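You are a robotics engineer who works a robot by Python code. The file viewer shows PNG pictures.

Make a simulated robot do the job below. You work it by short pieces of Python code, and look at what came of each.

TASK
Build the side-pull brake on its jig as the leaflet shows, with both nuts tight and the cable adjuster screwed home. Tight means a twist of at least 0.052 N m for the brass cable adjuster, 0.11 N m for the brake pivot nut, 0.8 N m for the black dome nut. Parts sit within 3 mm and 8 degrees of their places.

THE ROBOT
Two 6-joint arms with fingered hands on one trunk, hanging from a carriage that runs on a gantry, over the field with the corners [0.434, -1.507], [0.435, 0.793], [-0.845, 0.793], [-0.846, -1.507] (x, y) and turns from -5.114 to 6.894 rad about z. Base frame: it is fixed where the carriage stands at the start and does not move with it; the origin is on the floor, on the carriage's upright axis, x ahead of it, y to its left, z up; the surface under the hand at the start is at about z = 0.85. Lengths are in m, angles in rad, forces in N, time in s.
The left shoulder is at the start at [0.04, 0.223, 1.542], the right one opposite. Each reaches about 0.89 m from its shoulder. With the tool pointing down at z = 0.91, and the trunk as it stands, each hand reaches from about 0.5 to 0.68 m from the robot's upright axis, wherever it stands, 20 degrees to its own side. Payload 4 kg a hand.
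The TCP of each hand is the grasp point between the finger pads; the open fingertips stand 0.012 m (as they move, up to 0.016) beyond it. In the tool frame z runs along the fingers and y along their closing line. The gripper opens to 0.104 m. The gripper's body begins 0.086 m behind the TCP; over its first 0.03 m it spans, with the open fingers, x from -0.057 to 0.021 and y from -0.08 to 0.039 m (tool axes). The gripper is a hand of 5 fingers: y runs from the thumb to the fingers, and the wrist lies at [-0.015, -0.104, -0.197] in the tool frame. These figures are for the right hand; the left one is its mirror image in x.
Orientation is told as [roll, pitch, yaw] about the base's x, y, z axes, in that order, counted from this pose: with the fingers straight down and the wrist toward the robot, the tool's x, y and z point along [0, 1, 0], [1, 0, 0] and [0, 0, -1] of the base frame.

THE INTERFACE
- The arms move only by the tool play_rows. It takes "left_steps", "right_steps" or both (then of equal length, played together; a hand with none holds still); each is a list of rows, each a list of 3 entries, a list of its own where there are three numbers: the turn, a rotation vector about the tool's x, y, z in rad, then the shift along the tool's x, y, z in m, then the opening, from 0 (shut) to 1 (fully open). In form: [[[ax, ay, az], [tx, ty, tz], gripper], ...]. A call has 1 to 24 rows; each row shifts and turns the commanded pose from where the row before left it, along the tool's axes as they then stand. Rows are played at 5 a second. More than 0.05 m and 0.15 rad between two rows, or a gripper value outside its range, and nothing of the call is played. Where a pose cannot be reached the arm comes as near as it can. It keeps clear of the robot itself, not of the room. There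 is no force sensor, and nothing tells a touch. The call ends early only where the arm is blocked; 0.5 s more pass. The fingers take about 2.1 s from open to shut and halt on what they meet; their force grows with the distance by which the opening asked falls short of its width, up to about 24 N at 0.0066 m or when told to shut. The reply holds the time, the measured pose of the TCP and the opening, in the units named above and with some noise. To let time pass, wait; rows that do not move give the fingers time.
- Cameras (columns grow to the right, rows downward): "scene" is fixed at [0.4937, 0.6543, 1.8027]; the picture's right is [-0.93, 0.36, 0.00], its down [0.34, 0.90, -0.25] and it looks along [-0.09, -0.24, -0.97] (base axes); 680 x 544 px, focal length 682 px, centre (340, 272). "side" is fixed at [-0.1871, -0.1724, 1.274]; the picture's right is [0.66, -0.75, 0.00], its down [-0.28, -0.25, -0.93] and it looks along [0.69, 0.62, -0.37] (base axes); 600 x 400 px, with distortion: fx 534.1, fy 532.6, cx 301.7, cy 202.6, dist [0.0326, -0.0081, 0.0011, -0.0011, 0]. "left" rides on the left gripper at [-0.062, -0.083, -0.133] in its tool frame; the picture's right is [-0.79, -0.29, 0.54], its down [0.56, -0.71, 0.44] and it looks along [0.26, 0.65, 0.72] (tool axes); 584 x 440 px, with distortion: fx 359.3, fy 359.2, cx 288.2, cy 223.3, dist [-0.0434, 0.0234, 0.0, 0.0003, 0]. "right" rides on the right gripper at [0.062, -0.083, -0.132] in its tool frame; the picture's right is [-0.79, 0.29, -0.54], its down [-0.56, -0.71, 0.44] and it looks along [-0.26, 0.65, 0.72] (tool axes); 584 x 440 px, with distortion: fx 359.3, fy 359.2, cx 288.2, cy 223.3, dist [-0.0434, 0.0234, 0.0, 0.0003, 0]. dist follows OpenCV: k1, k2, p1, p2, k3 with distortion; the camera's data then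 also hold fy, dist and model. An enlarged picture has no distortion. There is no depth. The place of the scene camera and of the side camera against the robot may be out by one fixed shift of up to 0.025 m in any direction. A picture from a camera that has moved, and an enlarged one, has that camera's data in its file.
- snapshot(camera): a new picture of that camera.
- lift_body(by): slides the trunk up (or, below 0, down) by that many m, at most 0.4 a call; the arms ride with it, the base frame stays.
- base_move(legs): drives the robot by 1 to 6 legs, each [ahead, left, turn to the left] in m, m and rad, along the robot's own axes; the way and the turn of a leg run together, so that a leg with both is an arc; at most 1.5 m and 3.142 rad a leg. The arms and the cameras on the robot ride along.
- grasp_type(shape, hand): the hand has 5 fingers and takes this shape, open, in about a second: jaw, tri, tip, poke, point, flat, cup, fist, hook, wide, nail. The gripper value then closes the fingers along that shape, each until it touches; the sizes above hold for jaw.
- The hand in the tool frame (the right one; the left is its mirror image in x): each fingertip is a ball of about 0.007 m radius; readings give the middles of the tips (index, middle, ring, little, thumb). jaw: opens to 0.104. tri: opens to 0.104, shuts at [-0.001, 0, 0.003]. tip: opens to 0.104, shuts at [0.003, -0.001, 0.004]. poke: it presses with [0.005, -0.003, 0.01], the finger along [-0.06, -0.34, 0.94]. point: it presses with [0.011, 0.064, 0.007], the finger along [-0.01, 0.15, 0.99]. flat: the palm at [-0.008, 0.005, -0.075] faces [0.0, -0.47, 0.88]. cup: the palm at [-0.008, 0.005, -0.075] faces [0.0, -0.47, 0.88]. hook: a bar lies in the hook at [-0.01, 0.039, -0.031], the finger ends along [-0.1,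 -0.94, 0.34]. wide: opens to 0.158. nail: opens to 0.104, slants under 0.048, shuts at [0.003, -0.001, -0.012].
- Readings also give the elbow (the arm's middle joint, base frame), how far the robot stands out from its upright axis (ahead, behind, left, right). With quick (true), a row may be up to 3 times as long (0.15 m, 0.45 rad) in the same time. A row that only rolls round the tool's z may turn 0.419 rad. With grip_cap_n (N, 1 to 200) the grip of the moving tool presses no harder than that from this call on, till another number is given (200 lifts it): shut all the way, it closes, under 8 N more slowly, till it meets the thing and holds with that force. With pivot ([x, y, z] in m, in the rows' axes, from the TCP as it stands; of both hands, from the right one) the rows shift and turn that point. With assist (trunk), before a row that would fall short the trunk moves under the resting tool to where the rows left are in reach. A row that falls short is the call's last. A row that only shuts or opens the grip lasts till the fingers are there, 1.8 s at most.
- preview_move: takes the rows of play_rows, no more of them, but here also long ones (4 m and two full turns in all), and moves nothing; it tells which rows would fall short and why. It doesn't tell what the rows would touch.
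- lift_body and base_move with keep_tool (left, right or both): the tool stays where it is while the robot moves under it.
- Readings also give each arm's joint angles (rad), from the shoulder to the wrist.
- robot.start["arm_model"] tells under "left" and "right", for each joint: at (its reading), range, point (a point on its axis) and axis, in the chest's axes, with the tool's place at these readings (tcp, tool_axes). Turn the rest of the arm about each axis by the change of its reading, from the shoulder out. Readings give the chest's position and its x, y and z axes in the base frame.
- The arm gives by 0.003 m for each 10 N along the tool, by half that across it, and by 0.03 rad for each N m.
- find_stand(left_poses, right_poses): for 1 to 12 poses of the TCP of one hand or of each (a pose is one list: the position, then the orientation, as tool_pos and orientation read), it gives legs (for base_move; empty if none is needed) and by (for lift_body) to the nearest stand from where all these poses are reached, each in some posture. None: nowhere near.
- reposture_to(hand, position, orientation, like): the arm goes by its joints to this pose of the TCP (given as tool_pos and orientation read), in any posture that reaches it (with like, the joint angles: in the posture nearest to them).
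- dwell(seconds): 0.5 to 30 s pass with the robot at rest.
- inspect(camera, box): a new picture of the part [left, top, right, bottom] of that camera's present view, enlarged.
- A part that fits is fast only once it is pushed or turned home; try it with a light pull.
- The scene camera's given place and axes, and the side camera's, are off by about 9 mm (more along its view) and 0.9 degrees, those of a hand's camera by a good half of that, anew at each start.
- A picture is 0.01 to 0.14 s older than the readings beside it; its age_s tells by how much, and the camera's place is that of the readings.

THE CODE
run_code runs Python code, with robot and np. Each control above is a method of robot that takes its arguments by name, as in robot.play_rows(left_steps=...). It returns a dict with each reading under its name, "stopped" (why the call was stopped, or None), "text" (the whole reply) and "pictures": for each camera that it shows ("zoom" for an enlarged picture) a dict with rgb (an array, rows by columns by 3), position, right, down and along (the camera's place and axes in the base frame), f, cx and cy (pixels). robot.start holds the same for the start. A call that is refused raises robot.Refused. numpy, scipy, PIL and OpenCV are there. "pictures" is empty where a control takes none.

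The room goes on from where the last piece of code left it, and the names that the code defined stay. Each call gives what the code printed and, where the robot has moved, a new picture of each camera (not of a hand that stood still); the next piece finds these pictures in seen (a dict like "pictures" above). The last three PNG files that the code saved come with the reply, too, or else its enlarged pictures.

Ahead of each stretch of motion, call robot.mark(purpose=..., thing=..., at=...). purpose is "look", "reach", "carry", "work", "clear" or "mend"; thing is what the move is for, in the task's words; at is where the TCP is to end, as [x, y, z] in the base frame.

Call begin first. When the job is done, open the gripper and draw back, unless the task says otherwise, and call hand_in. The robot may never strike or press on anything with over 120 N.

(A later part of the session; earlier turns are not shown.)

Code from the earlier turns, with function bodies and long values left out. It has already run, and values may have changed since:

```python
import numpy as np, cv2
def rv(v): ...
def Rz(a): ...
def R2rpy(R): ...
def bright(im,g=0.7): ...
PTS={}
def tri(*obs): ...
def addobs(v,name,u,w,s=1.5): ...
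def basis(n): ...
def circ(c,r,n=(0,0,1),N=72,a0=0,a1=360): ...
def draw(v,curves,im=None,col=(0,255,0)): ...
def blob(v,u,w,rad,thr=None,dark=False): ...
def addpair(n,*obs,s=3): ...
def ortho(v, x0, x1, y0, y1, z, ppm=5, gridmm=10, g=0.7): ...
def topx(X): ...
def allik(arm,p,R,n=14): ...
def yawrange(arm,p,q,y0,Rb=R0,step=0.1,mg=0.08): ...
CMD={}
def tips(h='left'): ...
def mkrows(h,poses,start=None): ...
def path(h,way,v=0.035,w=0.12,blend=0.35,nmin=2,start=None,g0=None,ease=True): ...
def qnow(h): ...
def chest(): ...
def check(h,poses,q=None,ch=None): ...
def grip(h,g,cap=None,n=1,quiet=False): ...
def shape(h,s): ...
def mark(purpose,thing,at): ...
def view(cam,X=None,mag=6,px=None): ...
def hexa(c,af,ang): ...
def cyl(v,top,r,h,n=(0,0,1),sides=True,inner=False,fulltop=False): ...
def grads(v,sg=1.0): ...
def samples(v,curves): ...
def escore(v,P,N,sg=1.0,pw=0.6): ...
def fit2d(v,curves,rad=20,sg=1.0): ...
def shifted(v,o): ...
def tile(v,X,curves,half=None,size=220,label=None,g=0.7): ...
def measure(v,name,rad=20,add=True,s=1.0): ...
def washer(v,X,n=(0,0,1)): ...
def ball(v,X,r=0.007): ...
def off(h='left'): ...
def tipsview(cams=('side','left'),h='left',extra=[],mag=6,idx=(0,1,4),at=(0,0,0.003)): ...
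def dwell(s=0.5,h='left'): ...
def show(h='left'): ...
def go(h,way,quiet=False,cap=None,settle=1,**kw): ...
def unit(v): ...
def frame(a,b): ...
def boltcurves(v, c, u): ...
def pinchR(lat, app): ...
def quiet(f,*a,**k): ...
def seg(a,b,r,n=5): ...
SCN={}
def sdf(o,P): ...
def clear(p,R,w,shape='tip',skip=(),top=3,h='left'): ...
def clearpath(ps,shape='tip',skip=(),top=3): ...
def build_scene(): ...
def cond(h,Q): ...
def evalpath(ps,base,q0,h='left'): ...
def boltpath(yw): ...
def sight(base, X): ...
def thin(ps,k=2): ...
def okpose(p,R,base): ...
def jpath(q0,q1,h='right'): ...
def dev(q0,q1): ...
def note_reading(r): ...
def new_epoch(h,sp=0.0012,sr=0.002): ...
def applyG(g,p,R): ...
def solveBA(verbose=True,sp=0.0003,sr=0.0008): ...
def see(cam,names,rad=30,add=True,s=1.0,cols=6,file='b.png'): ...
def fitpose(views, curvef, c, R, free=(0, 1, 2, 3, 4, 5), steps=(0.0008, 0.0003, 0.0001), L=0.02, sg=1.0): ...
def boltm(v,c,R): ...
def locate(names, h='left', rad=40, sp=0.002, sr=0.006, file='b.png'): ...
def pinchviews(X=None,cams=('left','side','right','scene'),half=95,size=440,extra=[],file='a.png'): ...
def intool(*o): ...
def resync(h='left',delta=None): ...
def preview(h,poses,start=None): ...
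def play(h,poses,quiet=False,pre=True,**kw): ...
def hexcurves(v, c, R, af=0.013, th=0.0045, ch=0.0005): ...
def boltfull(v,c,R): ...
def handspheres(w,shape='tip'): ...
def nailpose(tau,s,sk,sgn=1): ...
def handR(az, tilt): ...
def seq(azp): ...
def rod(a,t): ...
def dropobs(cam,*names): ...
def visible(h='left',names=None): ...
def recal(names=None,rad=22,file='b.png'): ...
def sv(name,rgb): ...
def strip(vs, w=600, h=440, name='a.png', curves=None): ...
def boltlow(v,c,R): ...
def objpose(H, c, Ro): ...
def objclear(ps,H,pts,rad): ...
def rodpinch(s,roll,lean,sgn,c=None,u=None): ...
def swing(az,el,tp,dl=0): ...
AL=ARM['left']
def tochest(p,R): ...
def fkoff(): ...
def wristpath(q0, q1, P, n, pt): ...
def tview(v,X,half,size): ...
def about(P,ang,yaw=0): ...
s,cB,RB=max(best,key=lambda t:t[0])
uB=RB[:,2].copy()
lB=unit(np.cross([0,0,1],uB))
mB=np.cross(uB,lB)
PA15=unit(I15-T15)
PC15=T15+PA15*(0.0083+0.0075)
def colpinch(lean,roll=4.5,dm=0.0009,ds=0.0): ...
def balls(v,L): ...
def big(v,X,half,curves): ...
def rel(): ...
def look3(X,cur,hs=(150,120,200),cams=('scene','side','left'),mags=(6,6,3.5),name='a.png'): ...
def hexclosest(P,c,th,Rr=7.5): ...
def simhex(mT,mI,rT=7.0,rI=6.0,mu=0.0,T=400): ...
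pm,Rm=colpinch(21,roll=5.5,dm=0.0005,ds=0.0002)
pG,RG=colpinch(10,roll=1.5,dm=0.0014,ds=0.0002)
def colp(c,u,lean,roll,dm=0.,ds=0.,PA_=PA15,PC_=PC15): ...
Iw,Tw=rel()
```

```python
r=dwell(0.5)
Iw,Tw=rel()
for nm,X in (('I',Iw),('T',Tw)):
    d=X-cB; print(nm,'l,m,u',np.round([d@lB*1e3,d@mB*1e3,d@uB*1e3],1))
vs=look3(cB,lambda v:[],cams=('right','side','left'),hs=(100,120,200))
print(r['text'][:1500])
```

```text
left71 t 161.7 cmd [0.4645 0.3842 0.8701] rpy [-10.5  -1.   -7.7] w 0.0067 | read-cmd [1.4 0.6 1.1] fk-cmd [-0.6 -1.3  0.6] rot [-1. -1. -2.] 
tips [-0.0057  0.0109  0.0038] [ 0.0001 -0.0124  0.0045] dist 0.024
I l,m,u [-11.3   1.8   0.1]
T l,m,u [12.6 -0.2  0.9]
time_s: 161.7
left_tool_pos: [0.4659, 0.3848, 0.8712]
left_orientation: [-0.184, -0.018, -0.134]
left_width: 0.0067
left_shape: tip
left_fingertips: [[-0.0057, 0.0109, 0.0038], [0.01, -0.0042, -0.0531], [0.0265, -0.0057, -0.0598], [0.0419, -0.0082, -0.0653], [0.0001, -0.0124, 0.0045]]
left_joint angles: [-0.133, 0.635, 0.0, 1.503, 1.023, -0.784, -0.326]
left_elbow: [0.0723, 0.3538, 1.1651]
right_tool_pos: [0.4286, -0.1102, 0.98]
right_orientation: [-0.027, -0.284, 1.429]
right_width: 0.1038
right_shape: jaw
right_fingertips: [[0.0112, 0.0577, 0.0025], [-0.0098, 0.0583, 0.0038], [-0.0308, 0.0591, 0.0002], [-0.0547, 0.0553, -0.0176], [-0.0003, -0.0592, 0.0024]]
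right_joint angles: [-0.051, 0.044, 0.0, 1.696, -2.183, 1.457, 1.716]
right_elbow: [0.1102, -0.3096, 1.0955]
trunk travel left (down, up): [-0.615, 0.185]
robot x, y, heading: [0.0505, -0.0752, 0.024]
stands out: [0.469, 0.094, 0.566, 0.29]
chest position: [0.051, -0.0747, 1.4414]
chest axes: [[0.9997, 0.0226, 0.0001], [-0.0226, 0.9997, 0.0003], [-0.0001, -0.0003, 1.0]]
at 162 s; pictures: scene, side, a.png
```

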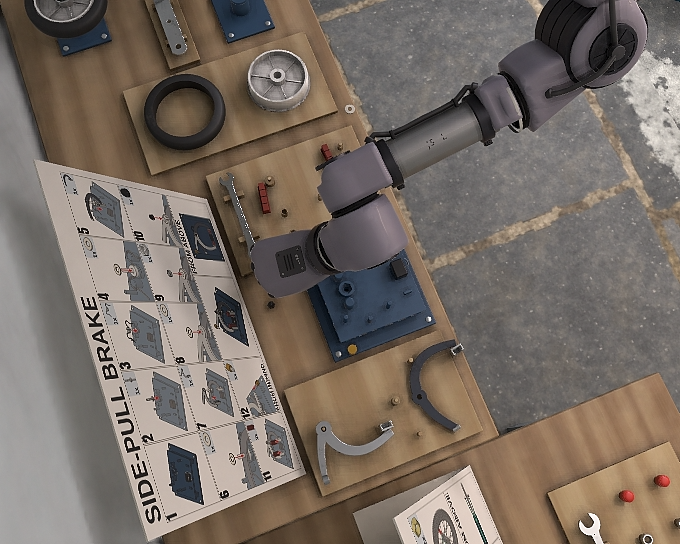

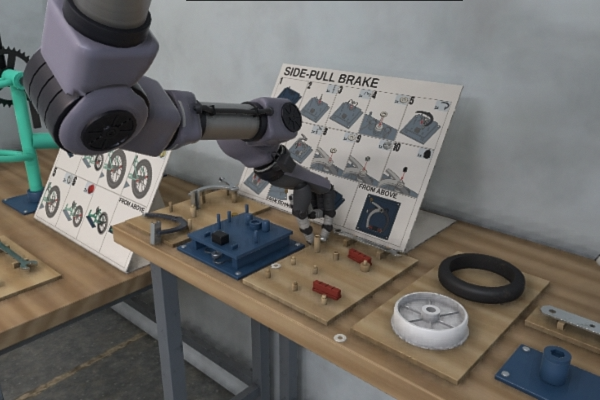

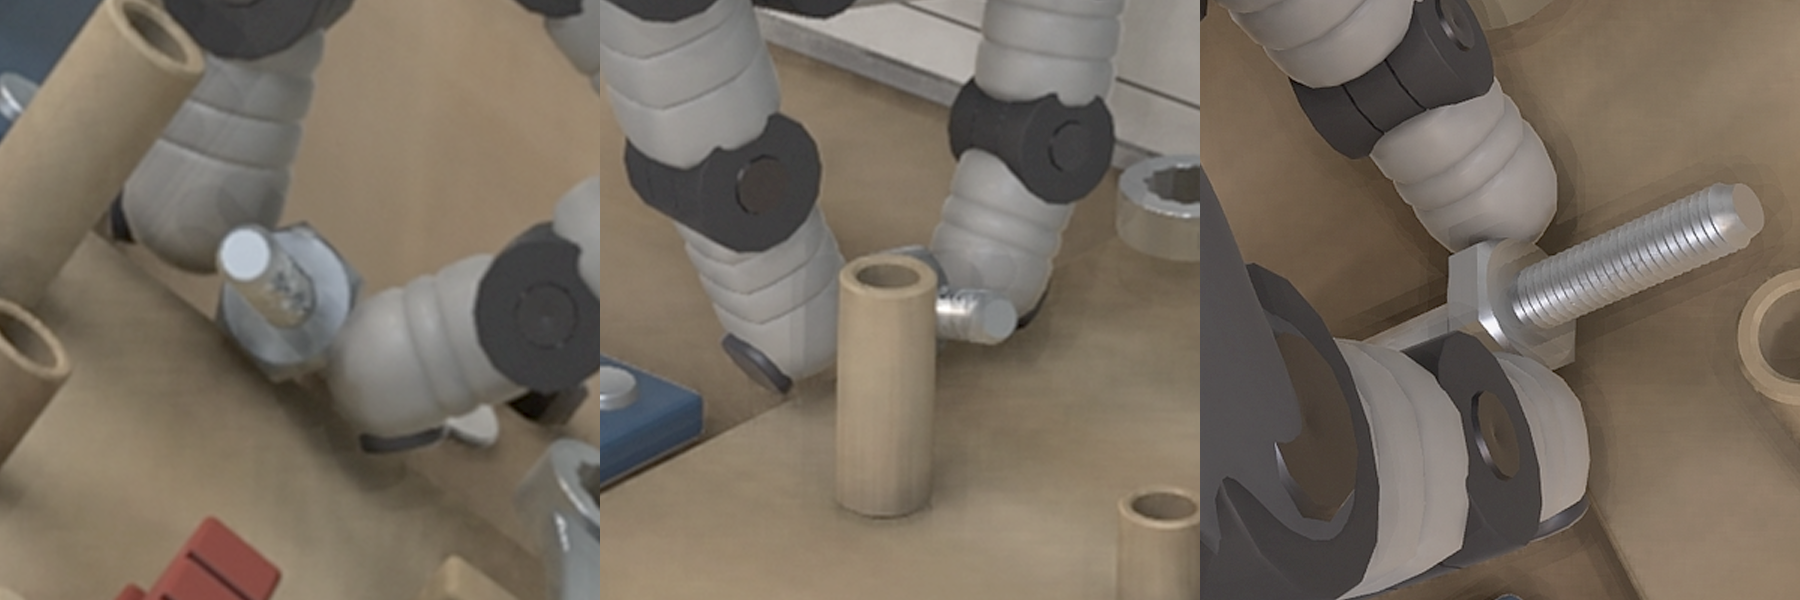

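```python
p0,R0_=CMD['left']; piv=np.array([0.4636,0.3797,0.859])
way=[]
for f in np.linspace(0.25,1,4):
    Z=Rz(np.radians(-36*f)); way.append((piv+Z@(p0-piv)+[0.003*f,0,0.0003],Z@R0_,0.0))
r=go('left',way,v=0.004,w=0.08,settle=2)
Z=Rz(np.radians(-36)); c2=piv+Z@(cB-piv)+[0.003,0,0]; R2=Z@RB
Iw,Tw=rel()
vs=look3(c2,lambda v:boltfull(v,c2,R2),cams=('right','side','left'),hs=(150,150,220))
```

```text
left72 t 164.2 cmd [0.4699 0.3828 0.8704] rpy [-10.8  -0.9 -43.9] w 0.0068 | read-cmd [ 0.6 -0.2 -0.5] fk-cmd [ 1.  -1.3  0.7] rot [-2.  5. -6.] 
tips [-0.0057  0.0109  0.0038] [ 0.0001 -0.0124  0.0045] dist 0.024
at 164 s; pictures: scene, left, side, a.png
```

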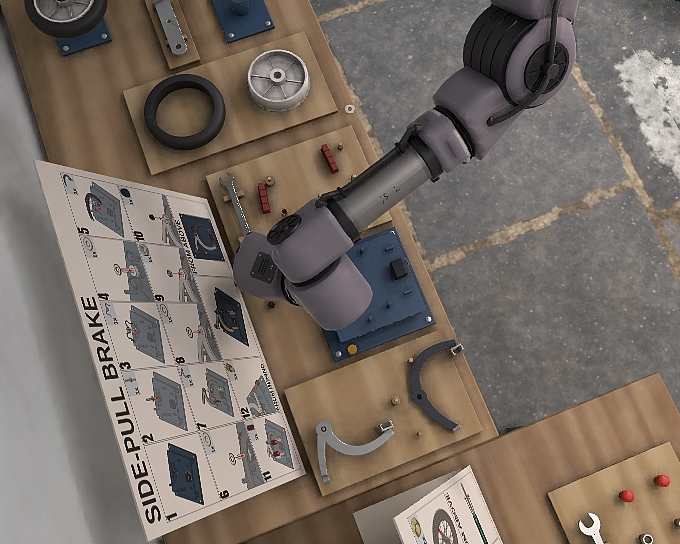

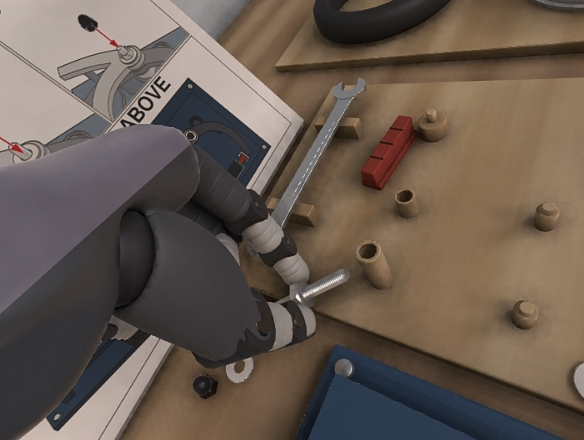

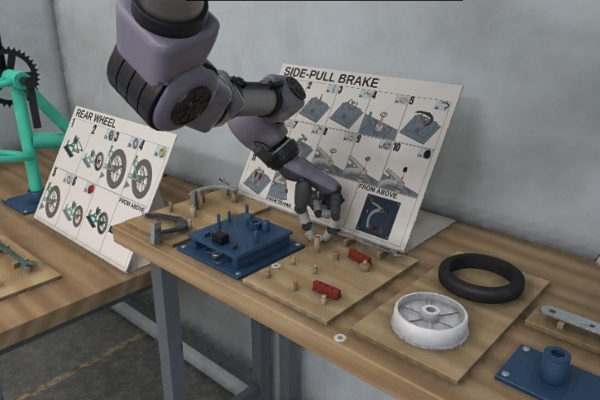

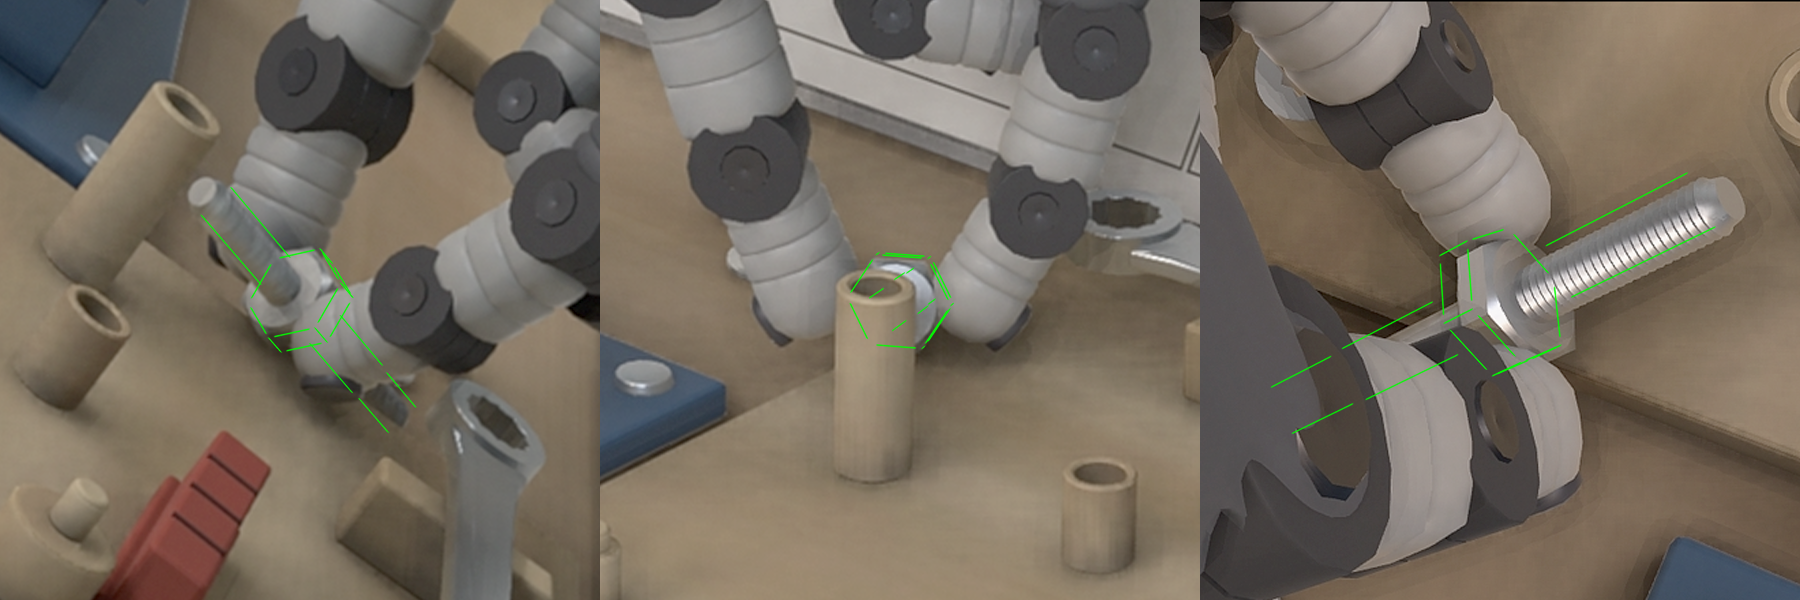

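```python
c3,R3,s=fitpose([vs[0],vs[1],vs[2]],boltfull,c2+[-0.0005,-0.001,0],Rz(np.radians(-2))@R2); u3=R3[:,2]; l3=unit(np.cross([0,0,1],u3)); m3=np.cross(u3,l3)
print(c3,u3,np.degrees(np.arctan2(u3[1],u3[0])),np.degrees(np.arcsin(u3[2])),'roll',np.degrees(np.arctan2(R3[:,0]@m3,R3[:,0]@l3)))
for nm,X in (('I',Iw),('T',Tw)):
    d=X-c3; print(nm,'l,m,u',np.round([d@l3*1e3,d@m3*1e3,d@u3*1e3],1))
sv('a.png',np.hstack([big(v,c3,hf,boltfull(v,c3,R3)+balls(v,[(Iw,0.007),(Tw,0.008)])) for v,hf in zip(vs,[120,110,220])]))
```

```text
[0.466  0.3779 0.8654] [ 0.7747  0.5064 -0.3786] 33.17270741267594 -22.24429024646302 roll 63.34044510663177
I l,m,u [-10.2   3.1   1.3]
T l,m,u [13.8  1.2  2.2]
at 164 s; pictures: a.png
```

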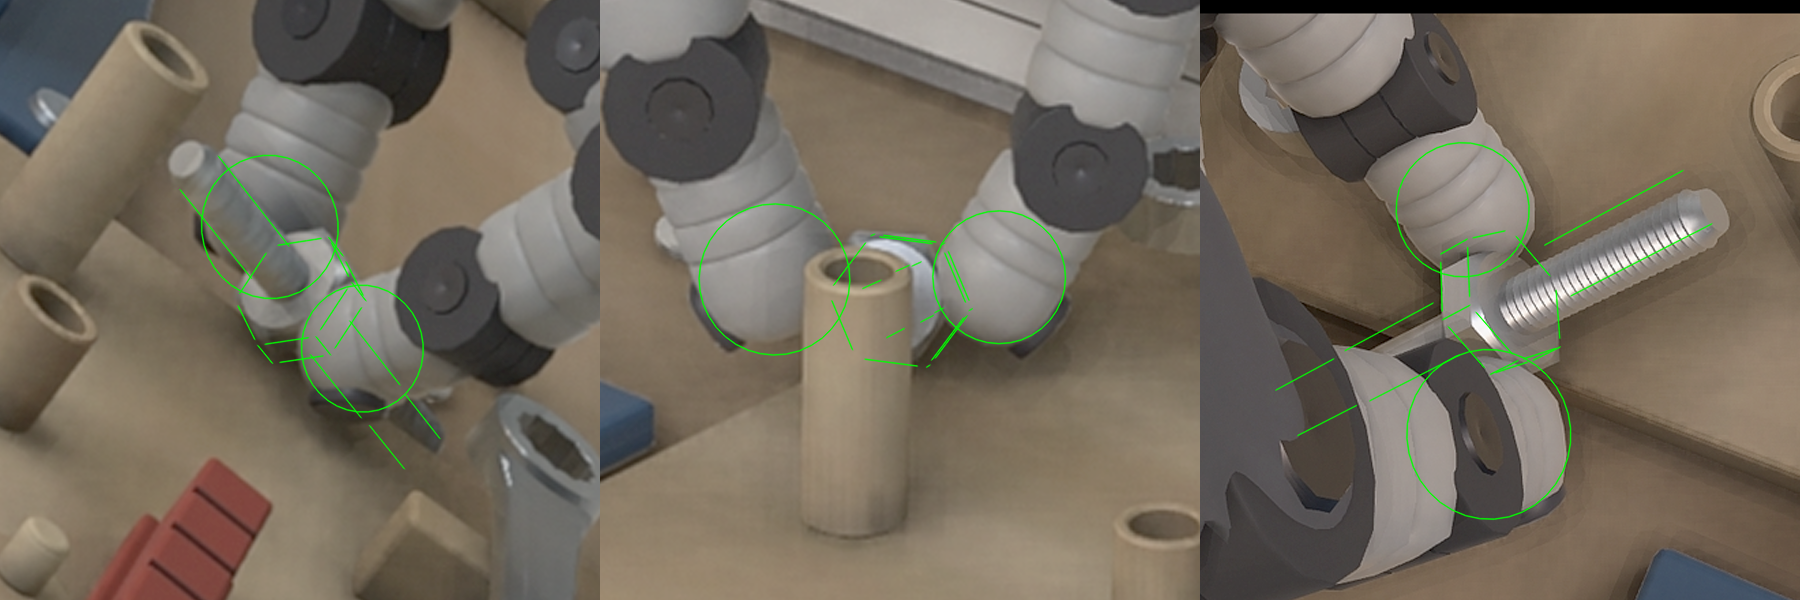

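```python
v=view('left',np.array([0.45,0.381,0.857]),5)
cur=[np.array([[0.43,y,z],[0.47,y,z]]) for y,z in [(0.380,0.859),(0.383,0.851)]]
cur=[np.linspace(c[0],c[1],20) for c in cur]
S=strip([v,view('side',c3,6),view('right',c3,6)],name='a.png')
sv('b.png',draw(S[0],cur,bright(S[0]['rgb'])))
```

```text
at 164 s; pictures: a.png, b.png
```

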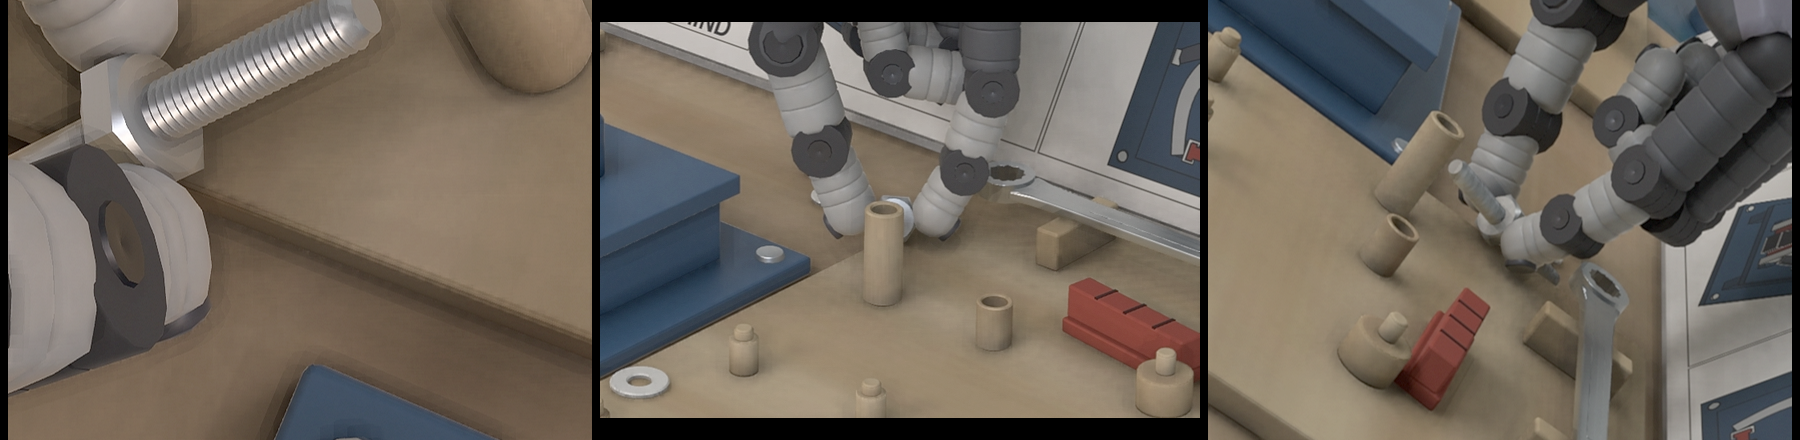

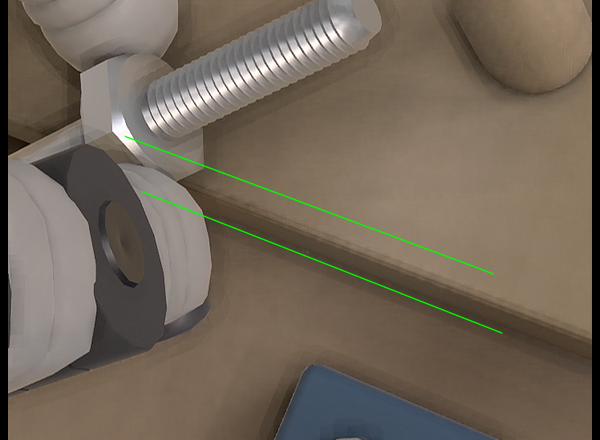

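```python
p0,R0_=CMD['left']
r=go('left',[(p0+[0,0.0014,-0.0003],R0_,0.0)],v=0.004,settle=1,quiet=True)
r=grip('left',0.19,cap=3,n=1)
Iw,Tw=rel()
c3=np.array([0.4660,0.3797,0.8659])
vs=[view('right',c3,6),view('side',c3,6),view('left',c3,3.5)]
c3,R3,s=fitpose(vs,boltfull,c3,Rz(np.radians(-38))@RB); u3=R3[:,2]; l3=unit(np.cross([0,0,1],u3)); m3=np.cross(u3,l3)
print(c3,u3,np.degrees(np.arctan2(u3[1],u3[0])),np.degrees(np.arcsin(u3[2])),'roll',np.degrees(np.arctan2(R3[:,0]@m3,R3[:,0]@l3)))
for nm,X in (('I',Iw),('T',Tw)):
    d=X-c3; print(nm,'l,m,u',np.round([d@l3*1e3,d@m3*1e3,d@u3*1e3],1))
sv('a.png',np.hstack([big(v,c3,hf,boltfull(v,c3,R3)+balls(v,[(Iw,0.007),(Tw,0.008)])) for v,hf in zip(vs,[120,110,220])]))
```

```text
left74 t 166.6 cmd [0.4699 0.3842 0.8701] rpy [-10.8  -0.7 -43.7] w 0.0202 | read-cmd [-0.1 -0.1 -1.4] fk-cmd [ 0.7 -0.7 -0.3] rot [-0.  7. -2.] 
tips [-0.006   0.0187  0.0039] [-0.0003 -0.0174  0.0032] dist 0.0366
[0.465  0.3803 0.8656] [ 0.7902  0.4934 -0.3636] 31.982071611406198 -21.321485918950156 roll 59.75103022524827
I l,m,u [-19.1   3.6   3.5]
T l,m,u [17.3  1.4  0.7]
at 167 s; pictures: scene, left, side, a.png
```

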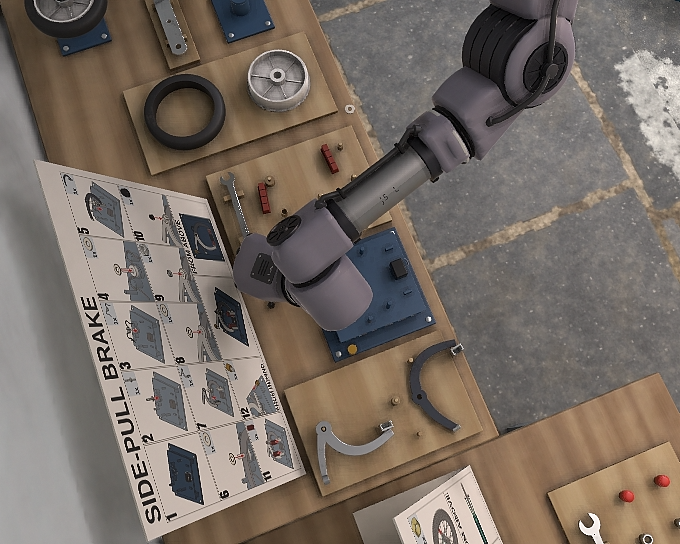

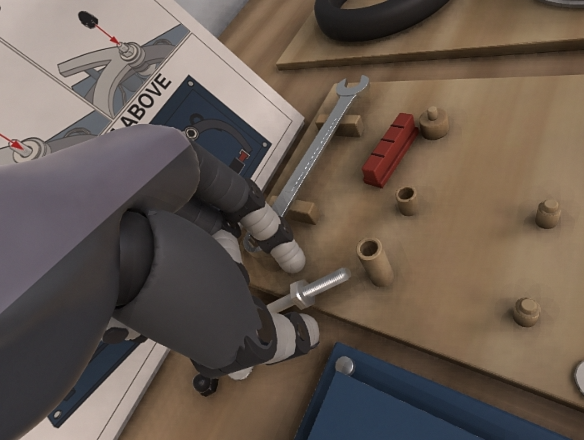

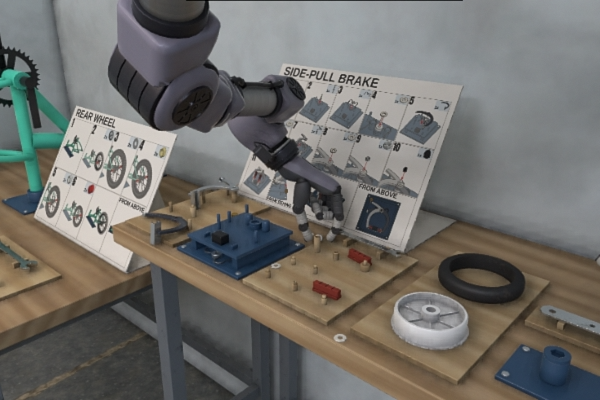

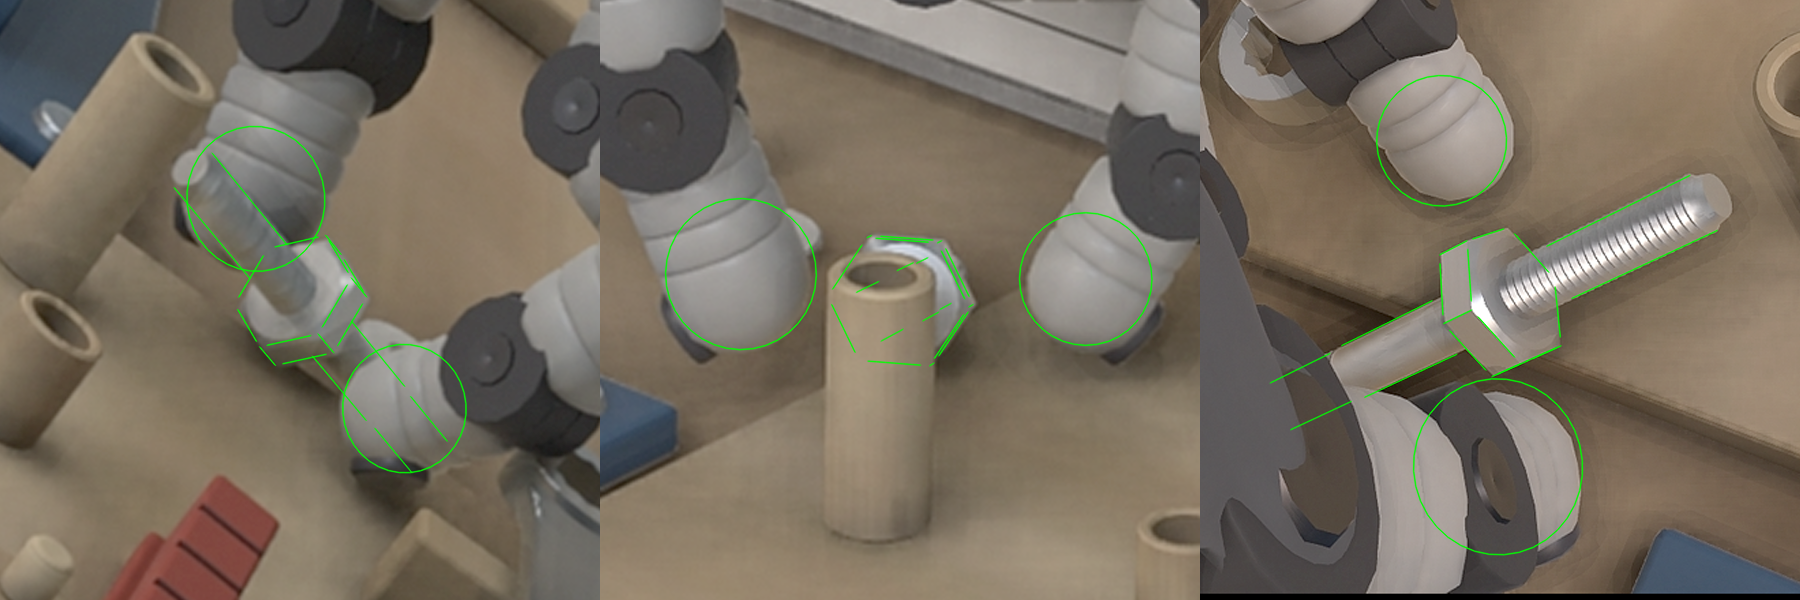

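```python
T10=np.array([0.0004,-0.0125,0.0033]); I10=np.array([-0.0064,0.0115,0.004])
PA10=unit(I10-T10); PC10=T10+PA10*0.0129
print(PA10,PC10)
for lean in [10,15,20,25,30]:
    p,R=colp(c3,u3,lean,17,dm=0.0006,PA_=PA10,PC_=PC10); print(lean,np.degrees(R2rpy(R)).round(0),clear(p,R,0.020,'tip',top=5))
pG,RG=colp(c3,u3,20,17,dm=0.0006,PA_=PA10,PC_=PC10)
pm,Rm=colp(c3,u3,15,9,dm=0.0018,PA_=PA10,PC_=PC10)
r=go('left',[(pm,Rm,0.19),(pG,RG,0.19)],v=0.004,w=0.07,settle=3)
def nomtips(w):
    p,R=CMD['left']; return p+R@np.array([-0.0067,w/2+0.007,0.004]),p+R@np.array([0.0003,-w/2-0.008,0.003])
rel(); Iw,Tw=nomtips(0.020)
for nm,X in (('I',Iw),('T',Tw)):
    d=X-c3; print(nm,'l,m,u',np.round([d@l3*1e3,d@m3*1e3,d@u3*1e3],1))
vs=look3(c3,lambda v:boltfull(v,c3,R3)+balls(v,[(Iw,0.007),(Tw,0.008)]),cams=('right','side','left'),hs=(120,110,220))
```

```text
[-0.2725  0.9617  0.0281] [-0.0031 -0.0001  0.0037]
10 [-15. -14. -35.] [(1.9, 'thumb', 'table'), (2.1, 'index', 'ring'), (2.1, 'thumb', 'base'), (2.1, 'thumb', 'trayA'), (4.4, 'index', 'trayA')]
15 [-20. -12. -36.] [(1.8, 'index', 'ring'), (2.1, 'thumb', 'base'), (2.1, 'thumb', 'table'), (2.2, 'thumb', 'trayA'), (4.3, 'index', 'trayA')]
20 [-25. -11. -36.] [(1.2, 'index', 'ring'), (2.2, 'thumb', 'base'), (2.2, 'thumb', 'table'), (2.3, 'thumb', 'trayA'), (4.2, 'index', 'trayA')]
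25 [-30. -10. -37.] [(0.5, 'index', 'ring'), (2.3, 'thumb', 'base'), (2.4, 'thumb', 'table'), (2.4, 'thumb', 'trayA'), (4.2, 'index', 'trayA')]
30 [-35.  -9. -37.] [(-0.2, 'index', 'ring'), (2.4, 'thumb', 'base'), (2.5, 'thumb', 'table'), (2.6, 'thumb', 'trayA'), (4.1, 'index', 'trayA')]
left75 t 168.8 cmd [0.4675 0.3841 0.8682] rpy [-24.7 -11.3 -36.1] w 0.0203 | read-cmd [ 0.  -0.2 -0.1] fk-cmd [-0.2 -0.6 -0.2] rot [-1. -2. -1.] 
tips [-0.0067  0.0158  0.0039] [ 0.     -0.0173  0.0029] dist 0.0338
I l,m,u [-16.6   5.9   1.2]
T l,m,u [17.4 -4.6 -1.6]
at 169 s; pictures: scene, left, side, a.png
```

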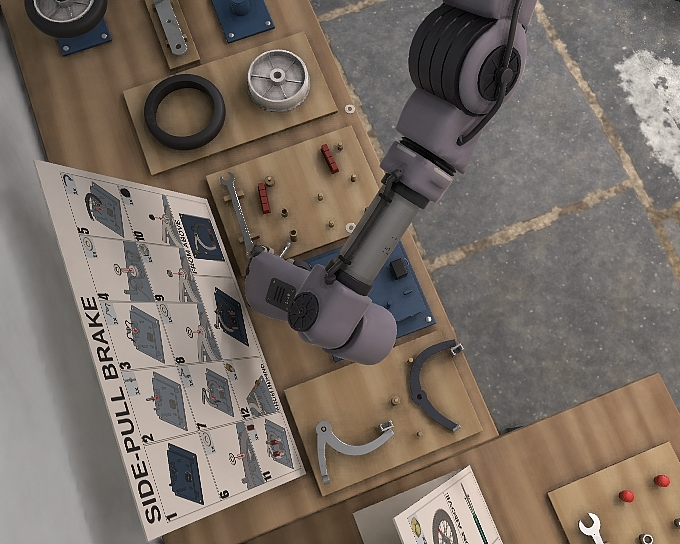

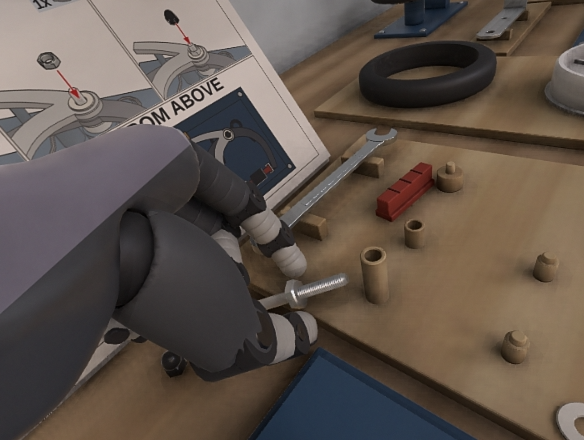

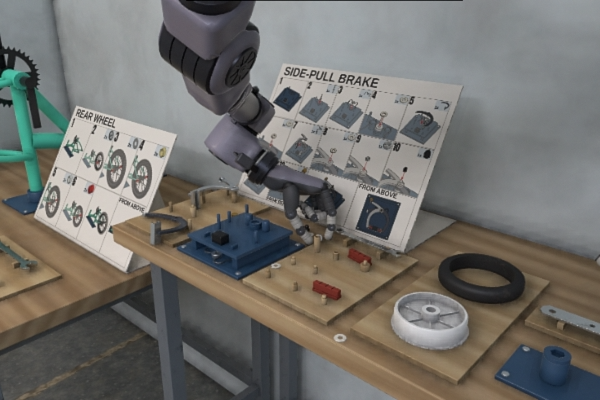

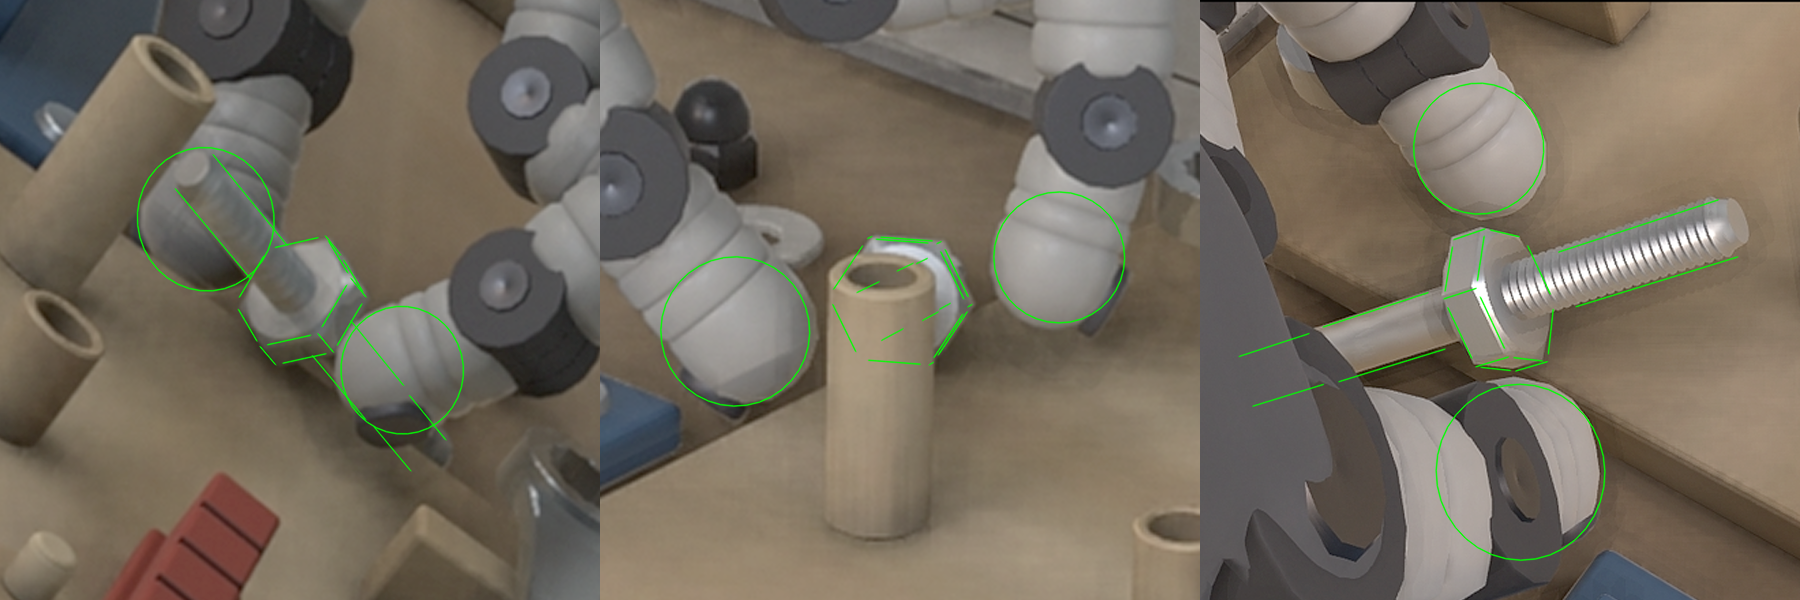

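```python
r=grip('left',0.0,cap=6,n=2)
Iw,Tw=rel()
for nm,X in (('I',Iw),('T',Tw)):
    d=X-c3; print(nm,'l,m,u',np.round([d@l3*1e3,d@m3*1e3,d@u3*1e3],1))
vs=look3(c3,lambda v:boltfull(v,c3,R3),cams=('right','side','left'),hs=(120,110,220))
```

```text
left76 t 170.3 cmd [0.4675 0.3841 0.8682] rpy [-24.7 -11.2 -36.1] w 0.0104 | read-cmd [-0.2 -0.1 -0.3] fk-cmd [ 0.3 -0.7  0.2] rot [-0. -1. -1.] 
tips [-0.0059  0.01    0.0038] [ 0.0003 -0.0135  0.0022] dist 0.0244
I l,m,u [-10.    3.8   0.1]
T l,m,u [13.6 -2.4 -0.4]
at 170 s; pictures: scene, left, side, a.png
```

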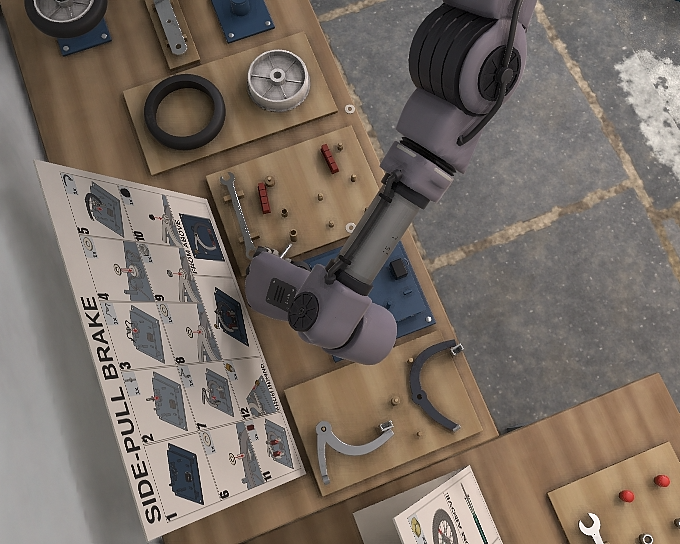

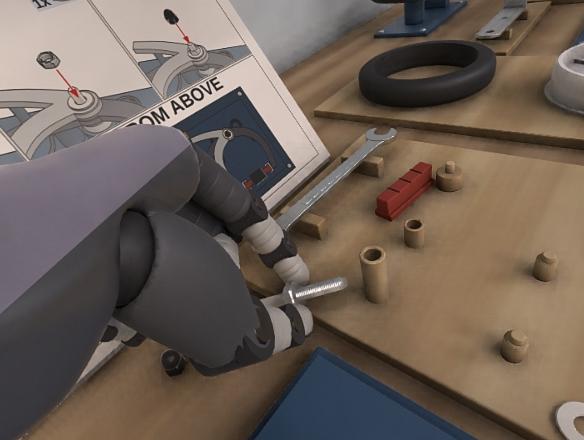

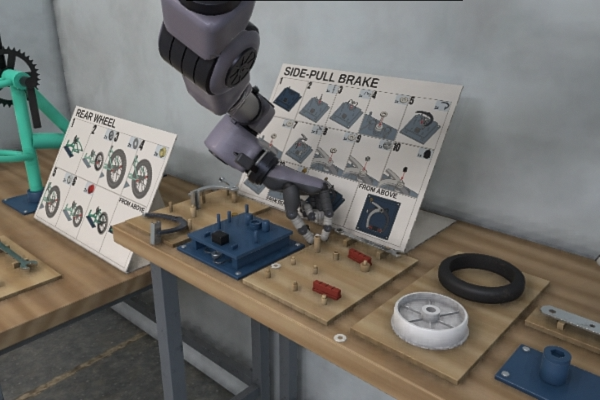

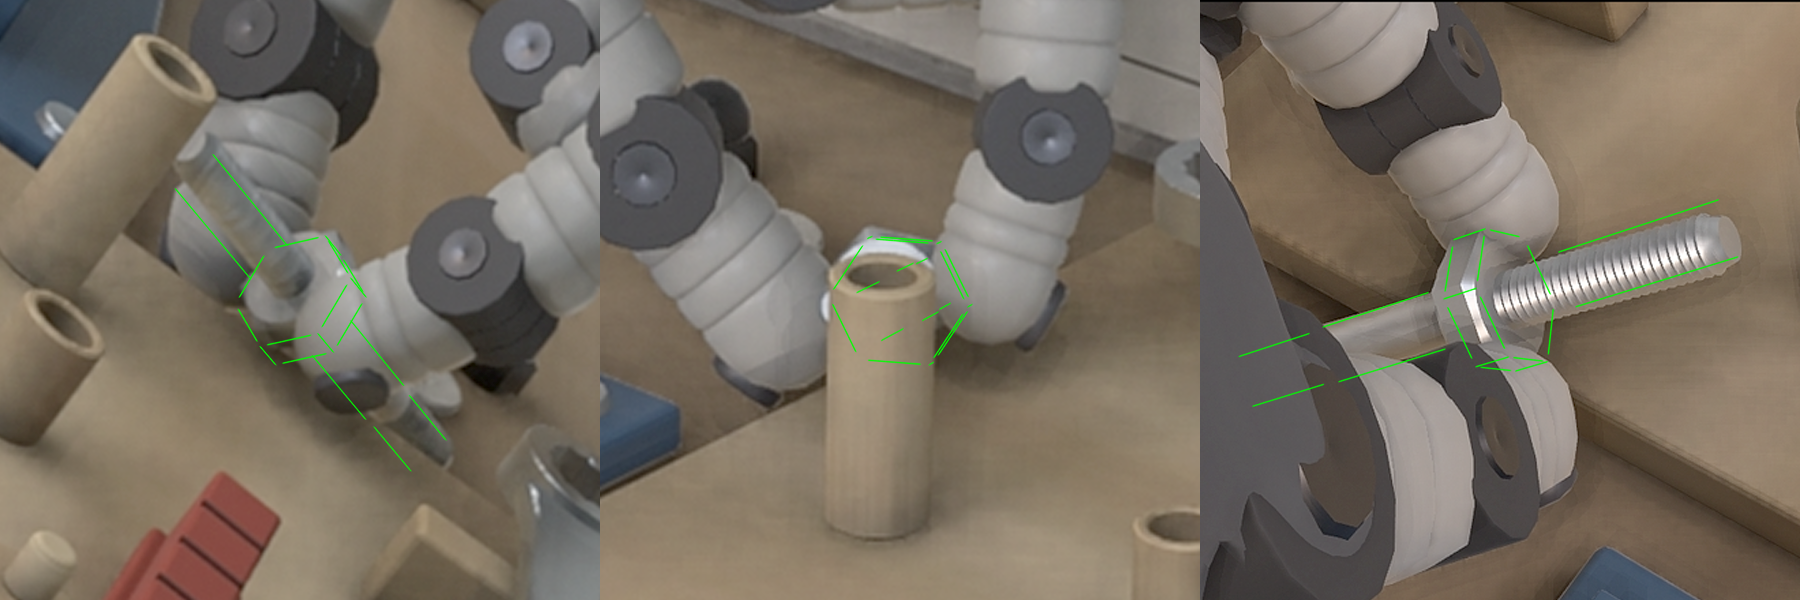

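```python
p0,R0_=CMD['left']
mark('carry','centre bolt',p0+[0,0,0.035])
r=go('left',[(p0+[0,0,0.035],R0_,0.0)],v=0.008,settle=2)
Iw,Tw=rel()
cg=c3+l3*0.0008+[0,0,0.0358]; Rg=rv(u3*np.radians(-14))@R3
vs=[view('right',cg,6),view('side',cg,6),view('left',cg,3.5),view('scene',cg,6)]
res=[fitpose(vs,boltfull,cg,rv(u3*np.radians(a))@R3) for a in (-15,15)]
print([round(x[2],2) for x in res]); c4,R4,s=max(res,key=lambda t:t[2]); u4=R4[:,2]
print(c4,u4,R4[:,0])
sv('a.png',np.hstack([tile(v,c4,boltfull(v,c4,R4),half=hf,size=470) for v,hf in zip(vs,[170,150,220,170])]))
```

```text
left77 t 172.3 cmd [0.4675 0.3841 0.9032] rpy [-24.7 -11.2 -36.1] w 0.0092 | read-cmd [ 1.2 -0.6 -0.8] fk-cmd [-0.1 -0.7  0.7] rot [-0. -1. -1.] 
tips [-0.0059  0.01    0.0038] [ 0.0003 -0.0135  0.0022] dist 0.0244
[np.float64(2.69), np.float64(2.76)]
[0.4642 0.3827 0.9016] [ 0.7547  0.5131 -0.4089] [0.1579 0.4629 0.8722]
at 172 s; pictures: scene, left, side, a.png
```

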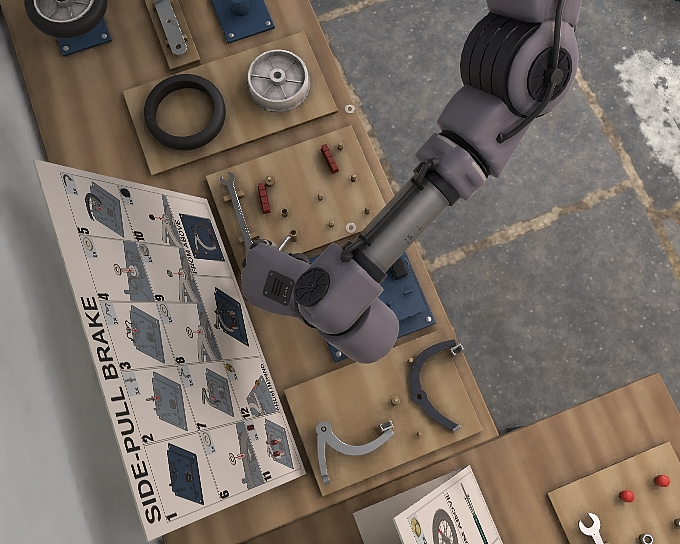

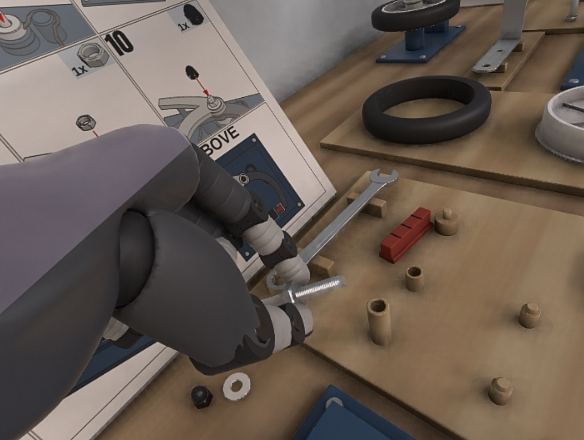

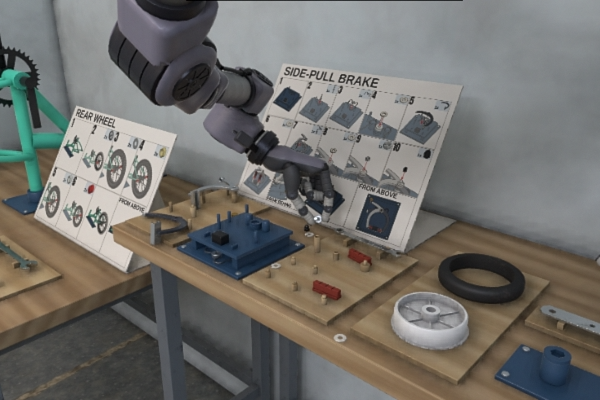

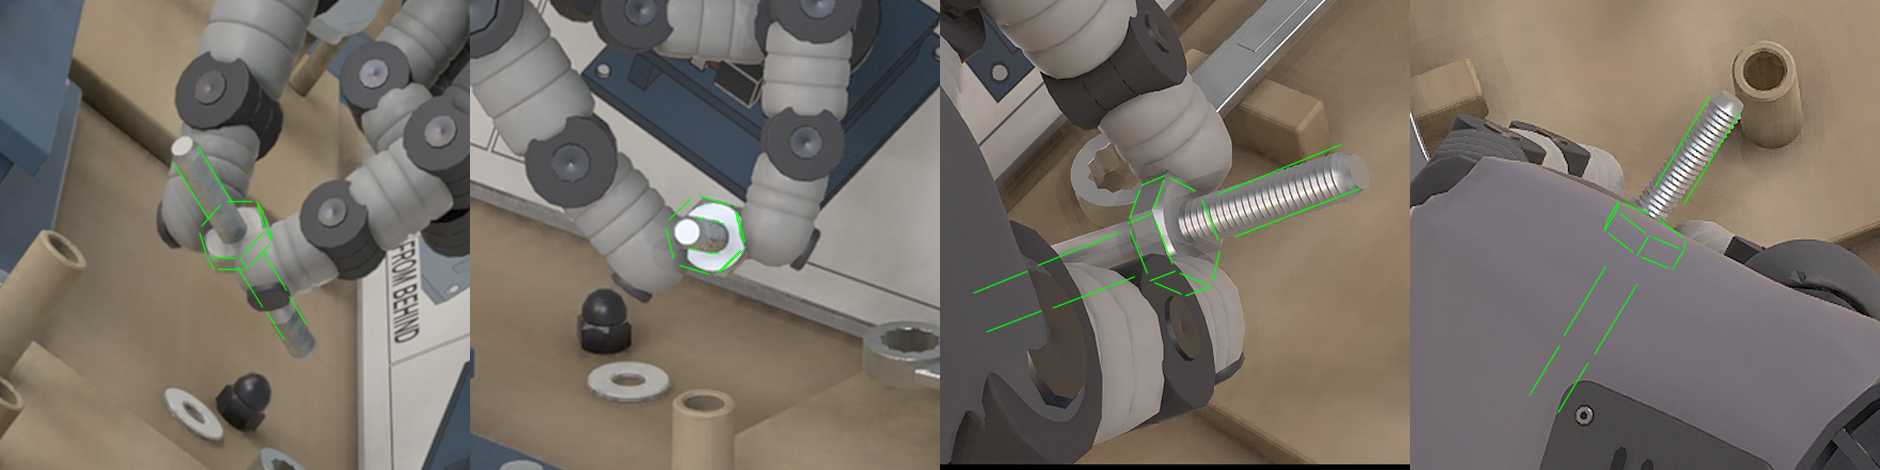

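```python
p,R=CMD['left']
res=[fitpose(vs,boltfull,c4+d,R4) for d in [np.zeros(3),np.array([0,-0.0008,0]),np.array([0.0005,-0.0005,0.0005]),np.array([0,0,0.0008])]]
print([(round(x[2],2),x[0].round(4)) for x in res]); c4,R4,s=max(res,key=lambda t:t[2]); u4=R4[:,2]
Hc=R.T@(c4-p); Hu=R.T@u4
# flat normal nearest to the pinch line
ns=[R4@Rz(np.radians(30+60*k))[:,0] for k in range(6)]; n4=max(ns,key=lambda n:n@(R@PA10)); Hn=R.T@n4
print('Hc',Hc,'Hu',Hu,'Hn',Hn,'PA',PA10,'PC',PC10)
Ht=np.cross(Hu,Hn)
for nm,X in (('I',I10),('T',T10)): d=X-Hc; print(nm,'n,t,u',np.round([d@Hn*1e3,d@Ht*1e3,d@Hu*1e3],1))
bx,by,bz=PTS['boss']
def inhand(ang):
    # bolt frame (x=flat normal, z=axis) in the tool frame after a pivot of ang about the pinch line
    Q=rv(PA10*np.radians(ang)); n=Q@Hn; u=Q@Hu; return PC10+Q@(Hc-PC10),np.column_stack([n,np.cross(u,n),u])
for ang in [0,20,30,40,50,60]:
    H=inhand(ang); p,R=objpose(H,[bx,by,0.9045],np.eye(3)); ph,Rh=objpose(H,[bx,by,0.93],np.eye(3))
    print(ang,'lean',np.degrees(np.arccos(-H[1][2,2])).round(0),np.degrees(R2rpy(R)).round(0),clear(p,R,0.010,'tip',top=4))
    sol=allik(AL,*tochest(p,R)); print('    ',[np.round(q,2).tolist() for q in sol][:3])
```

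```text
[(np.float64(2.76), array([0.4643, 0.3828, 0.9016])), (np.float64(2.76), array([0.4643, 0.3827, 0.9016])), (np.float64(2.74), array([0.4648, 0.3824, 0.9014])), (np.float64(2.75), array([0.4644, 0.3826, 0.9016]))]
Hc [-0.0022 -0.0021  0.0023] Hu [0.9723 0.2258 0.0597] Hn [-0.2263  0.974   0.0021] PA [-0.2725  0.9617  0.0281] PC [-0.0031 -0.0001  0.0037]
I n,t,u [14.2  1.7 -0.9]
T n,t,u [-10.8   1.    0.2]
0 lean 93.0 [ 94. -13.  -1.] [(-30.7, 'wrist', 'trayA'), (-25.4, 'wrist', 'peg4'), (-23.0, 'wrist', 'table'), (-16.0, 'cam', 'table')]
     [[-0.17, 0.17, 1.25, 1.2, 1.06, -2.3], [-0.12, 0.26, 0.82, -2.06, -1.17, 1.27]]
20 lean 73.0 [ 73. -13.   5.] [(-23.4, 'cam', 'peg3'), (-20.4, 'cam', 'trayA'), (-12.7, 'cam', 'table'), (-11.8, 'cam', 'padF')]
     [[-0.3, 0.31, 1.62, 1.81, 0.95, -2.54], [-0.26, 0.28, 1.18, -1.67, -0.91, 1.1]]
30 lean 63.0 [ 63. -12.   7.] [(-2.7, 'cam', 'peg3'), (-0.9, 'cam', 'padF'), (0.9, 'thumb', 'boss'), (1.5, 'index', 'boss')]
     [[-0.3, 0.3, 1.32, -1.42, -0.83, 0.99]]
40 lean 53.0 [ 53. -11.  10.] [(1.0, 'thumb', 'boss'), (1.6, 'index', 'boss'), (8.6, 'index', 'bigL'), (8.8, 'thumb', 'bigR')]
     [[-0.33, 0.33, 1.44, -1.15, -0.78, 0.87]]
50 lean 43.0 [43. -9. 12.] [(1.1, 'thumb', 'boss'), (1.6, 'index', 'boss'), (8.7, 'index', 'bigL'), (9.6, 'thumb', 'bigR')]
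     [[-0.36, 0.38, 1.54, -0.85, -0.77, 0.75], [-0.37, 0.68, 1.8, 2.69, 0.98, -2.55]]
60 lean 33.0 [33. -7. 14.] [(1.2, 'thumb', 'boss'), (1.7, 'index', 'boss'), (8.7, 'index', 'bigL'), (10.4, 'thumb', 'bigR')]
     [[-0.38, 0.45, 1.63, -0.55, -0.78, 0.66]]
at 172 s; pictures: none, as the robot has not moved
```

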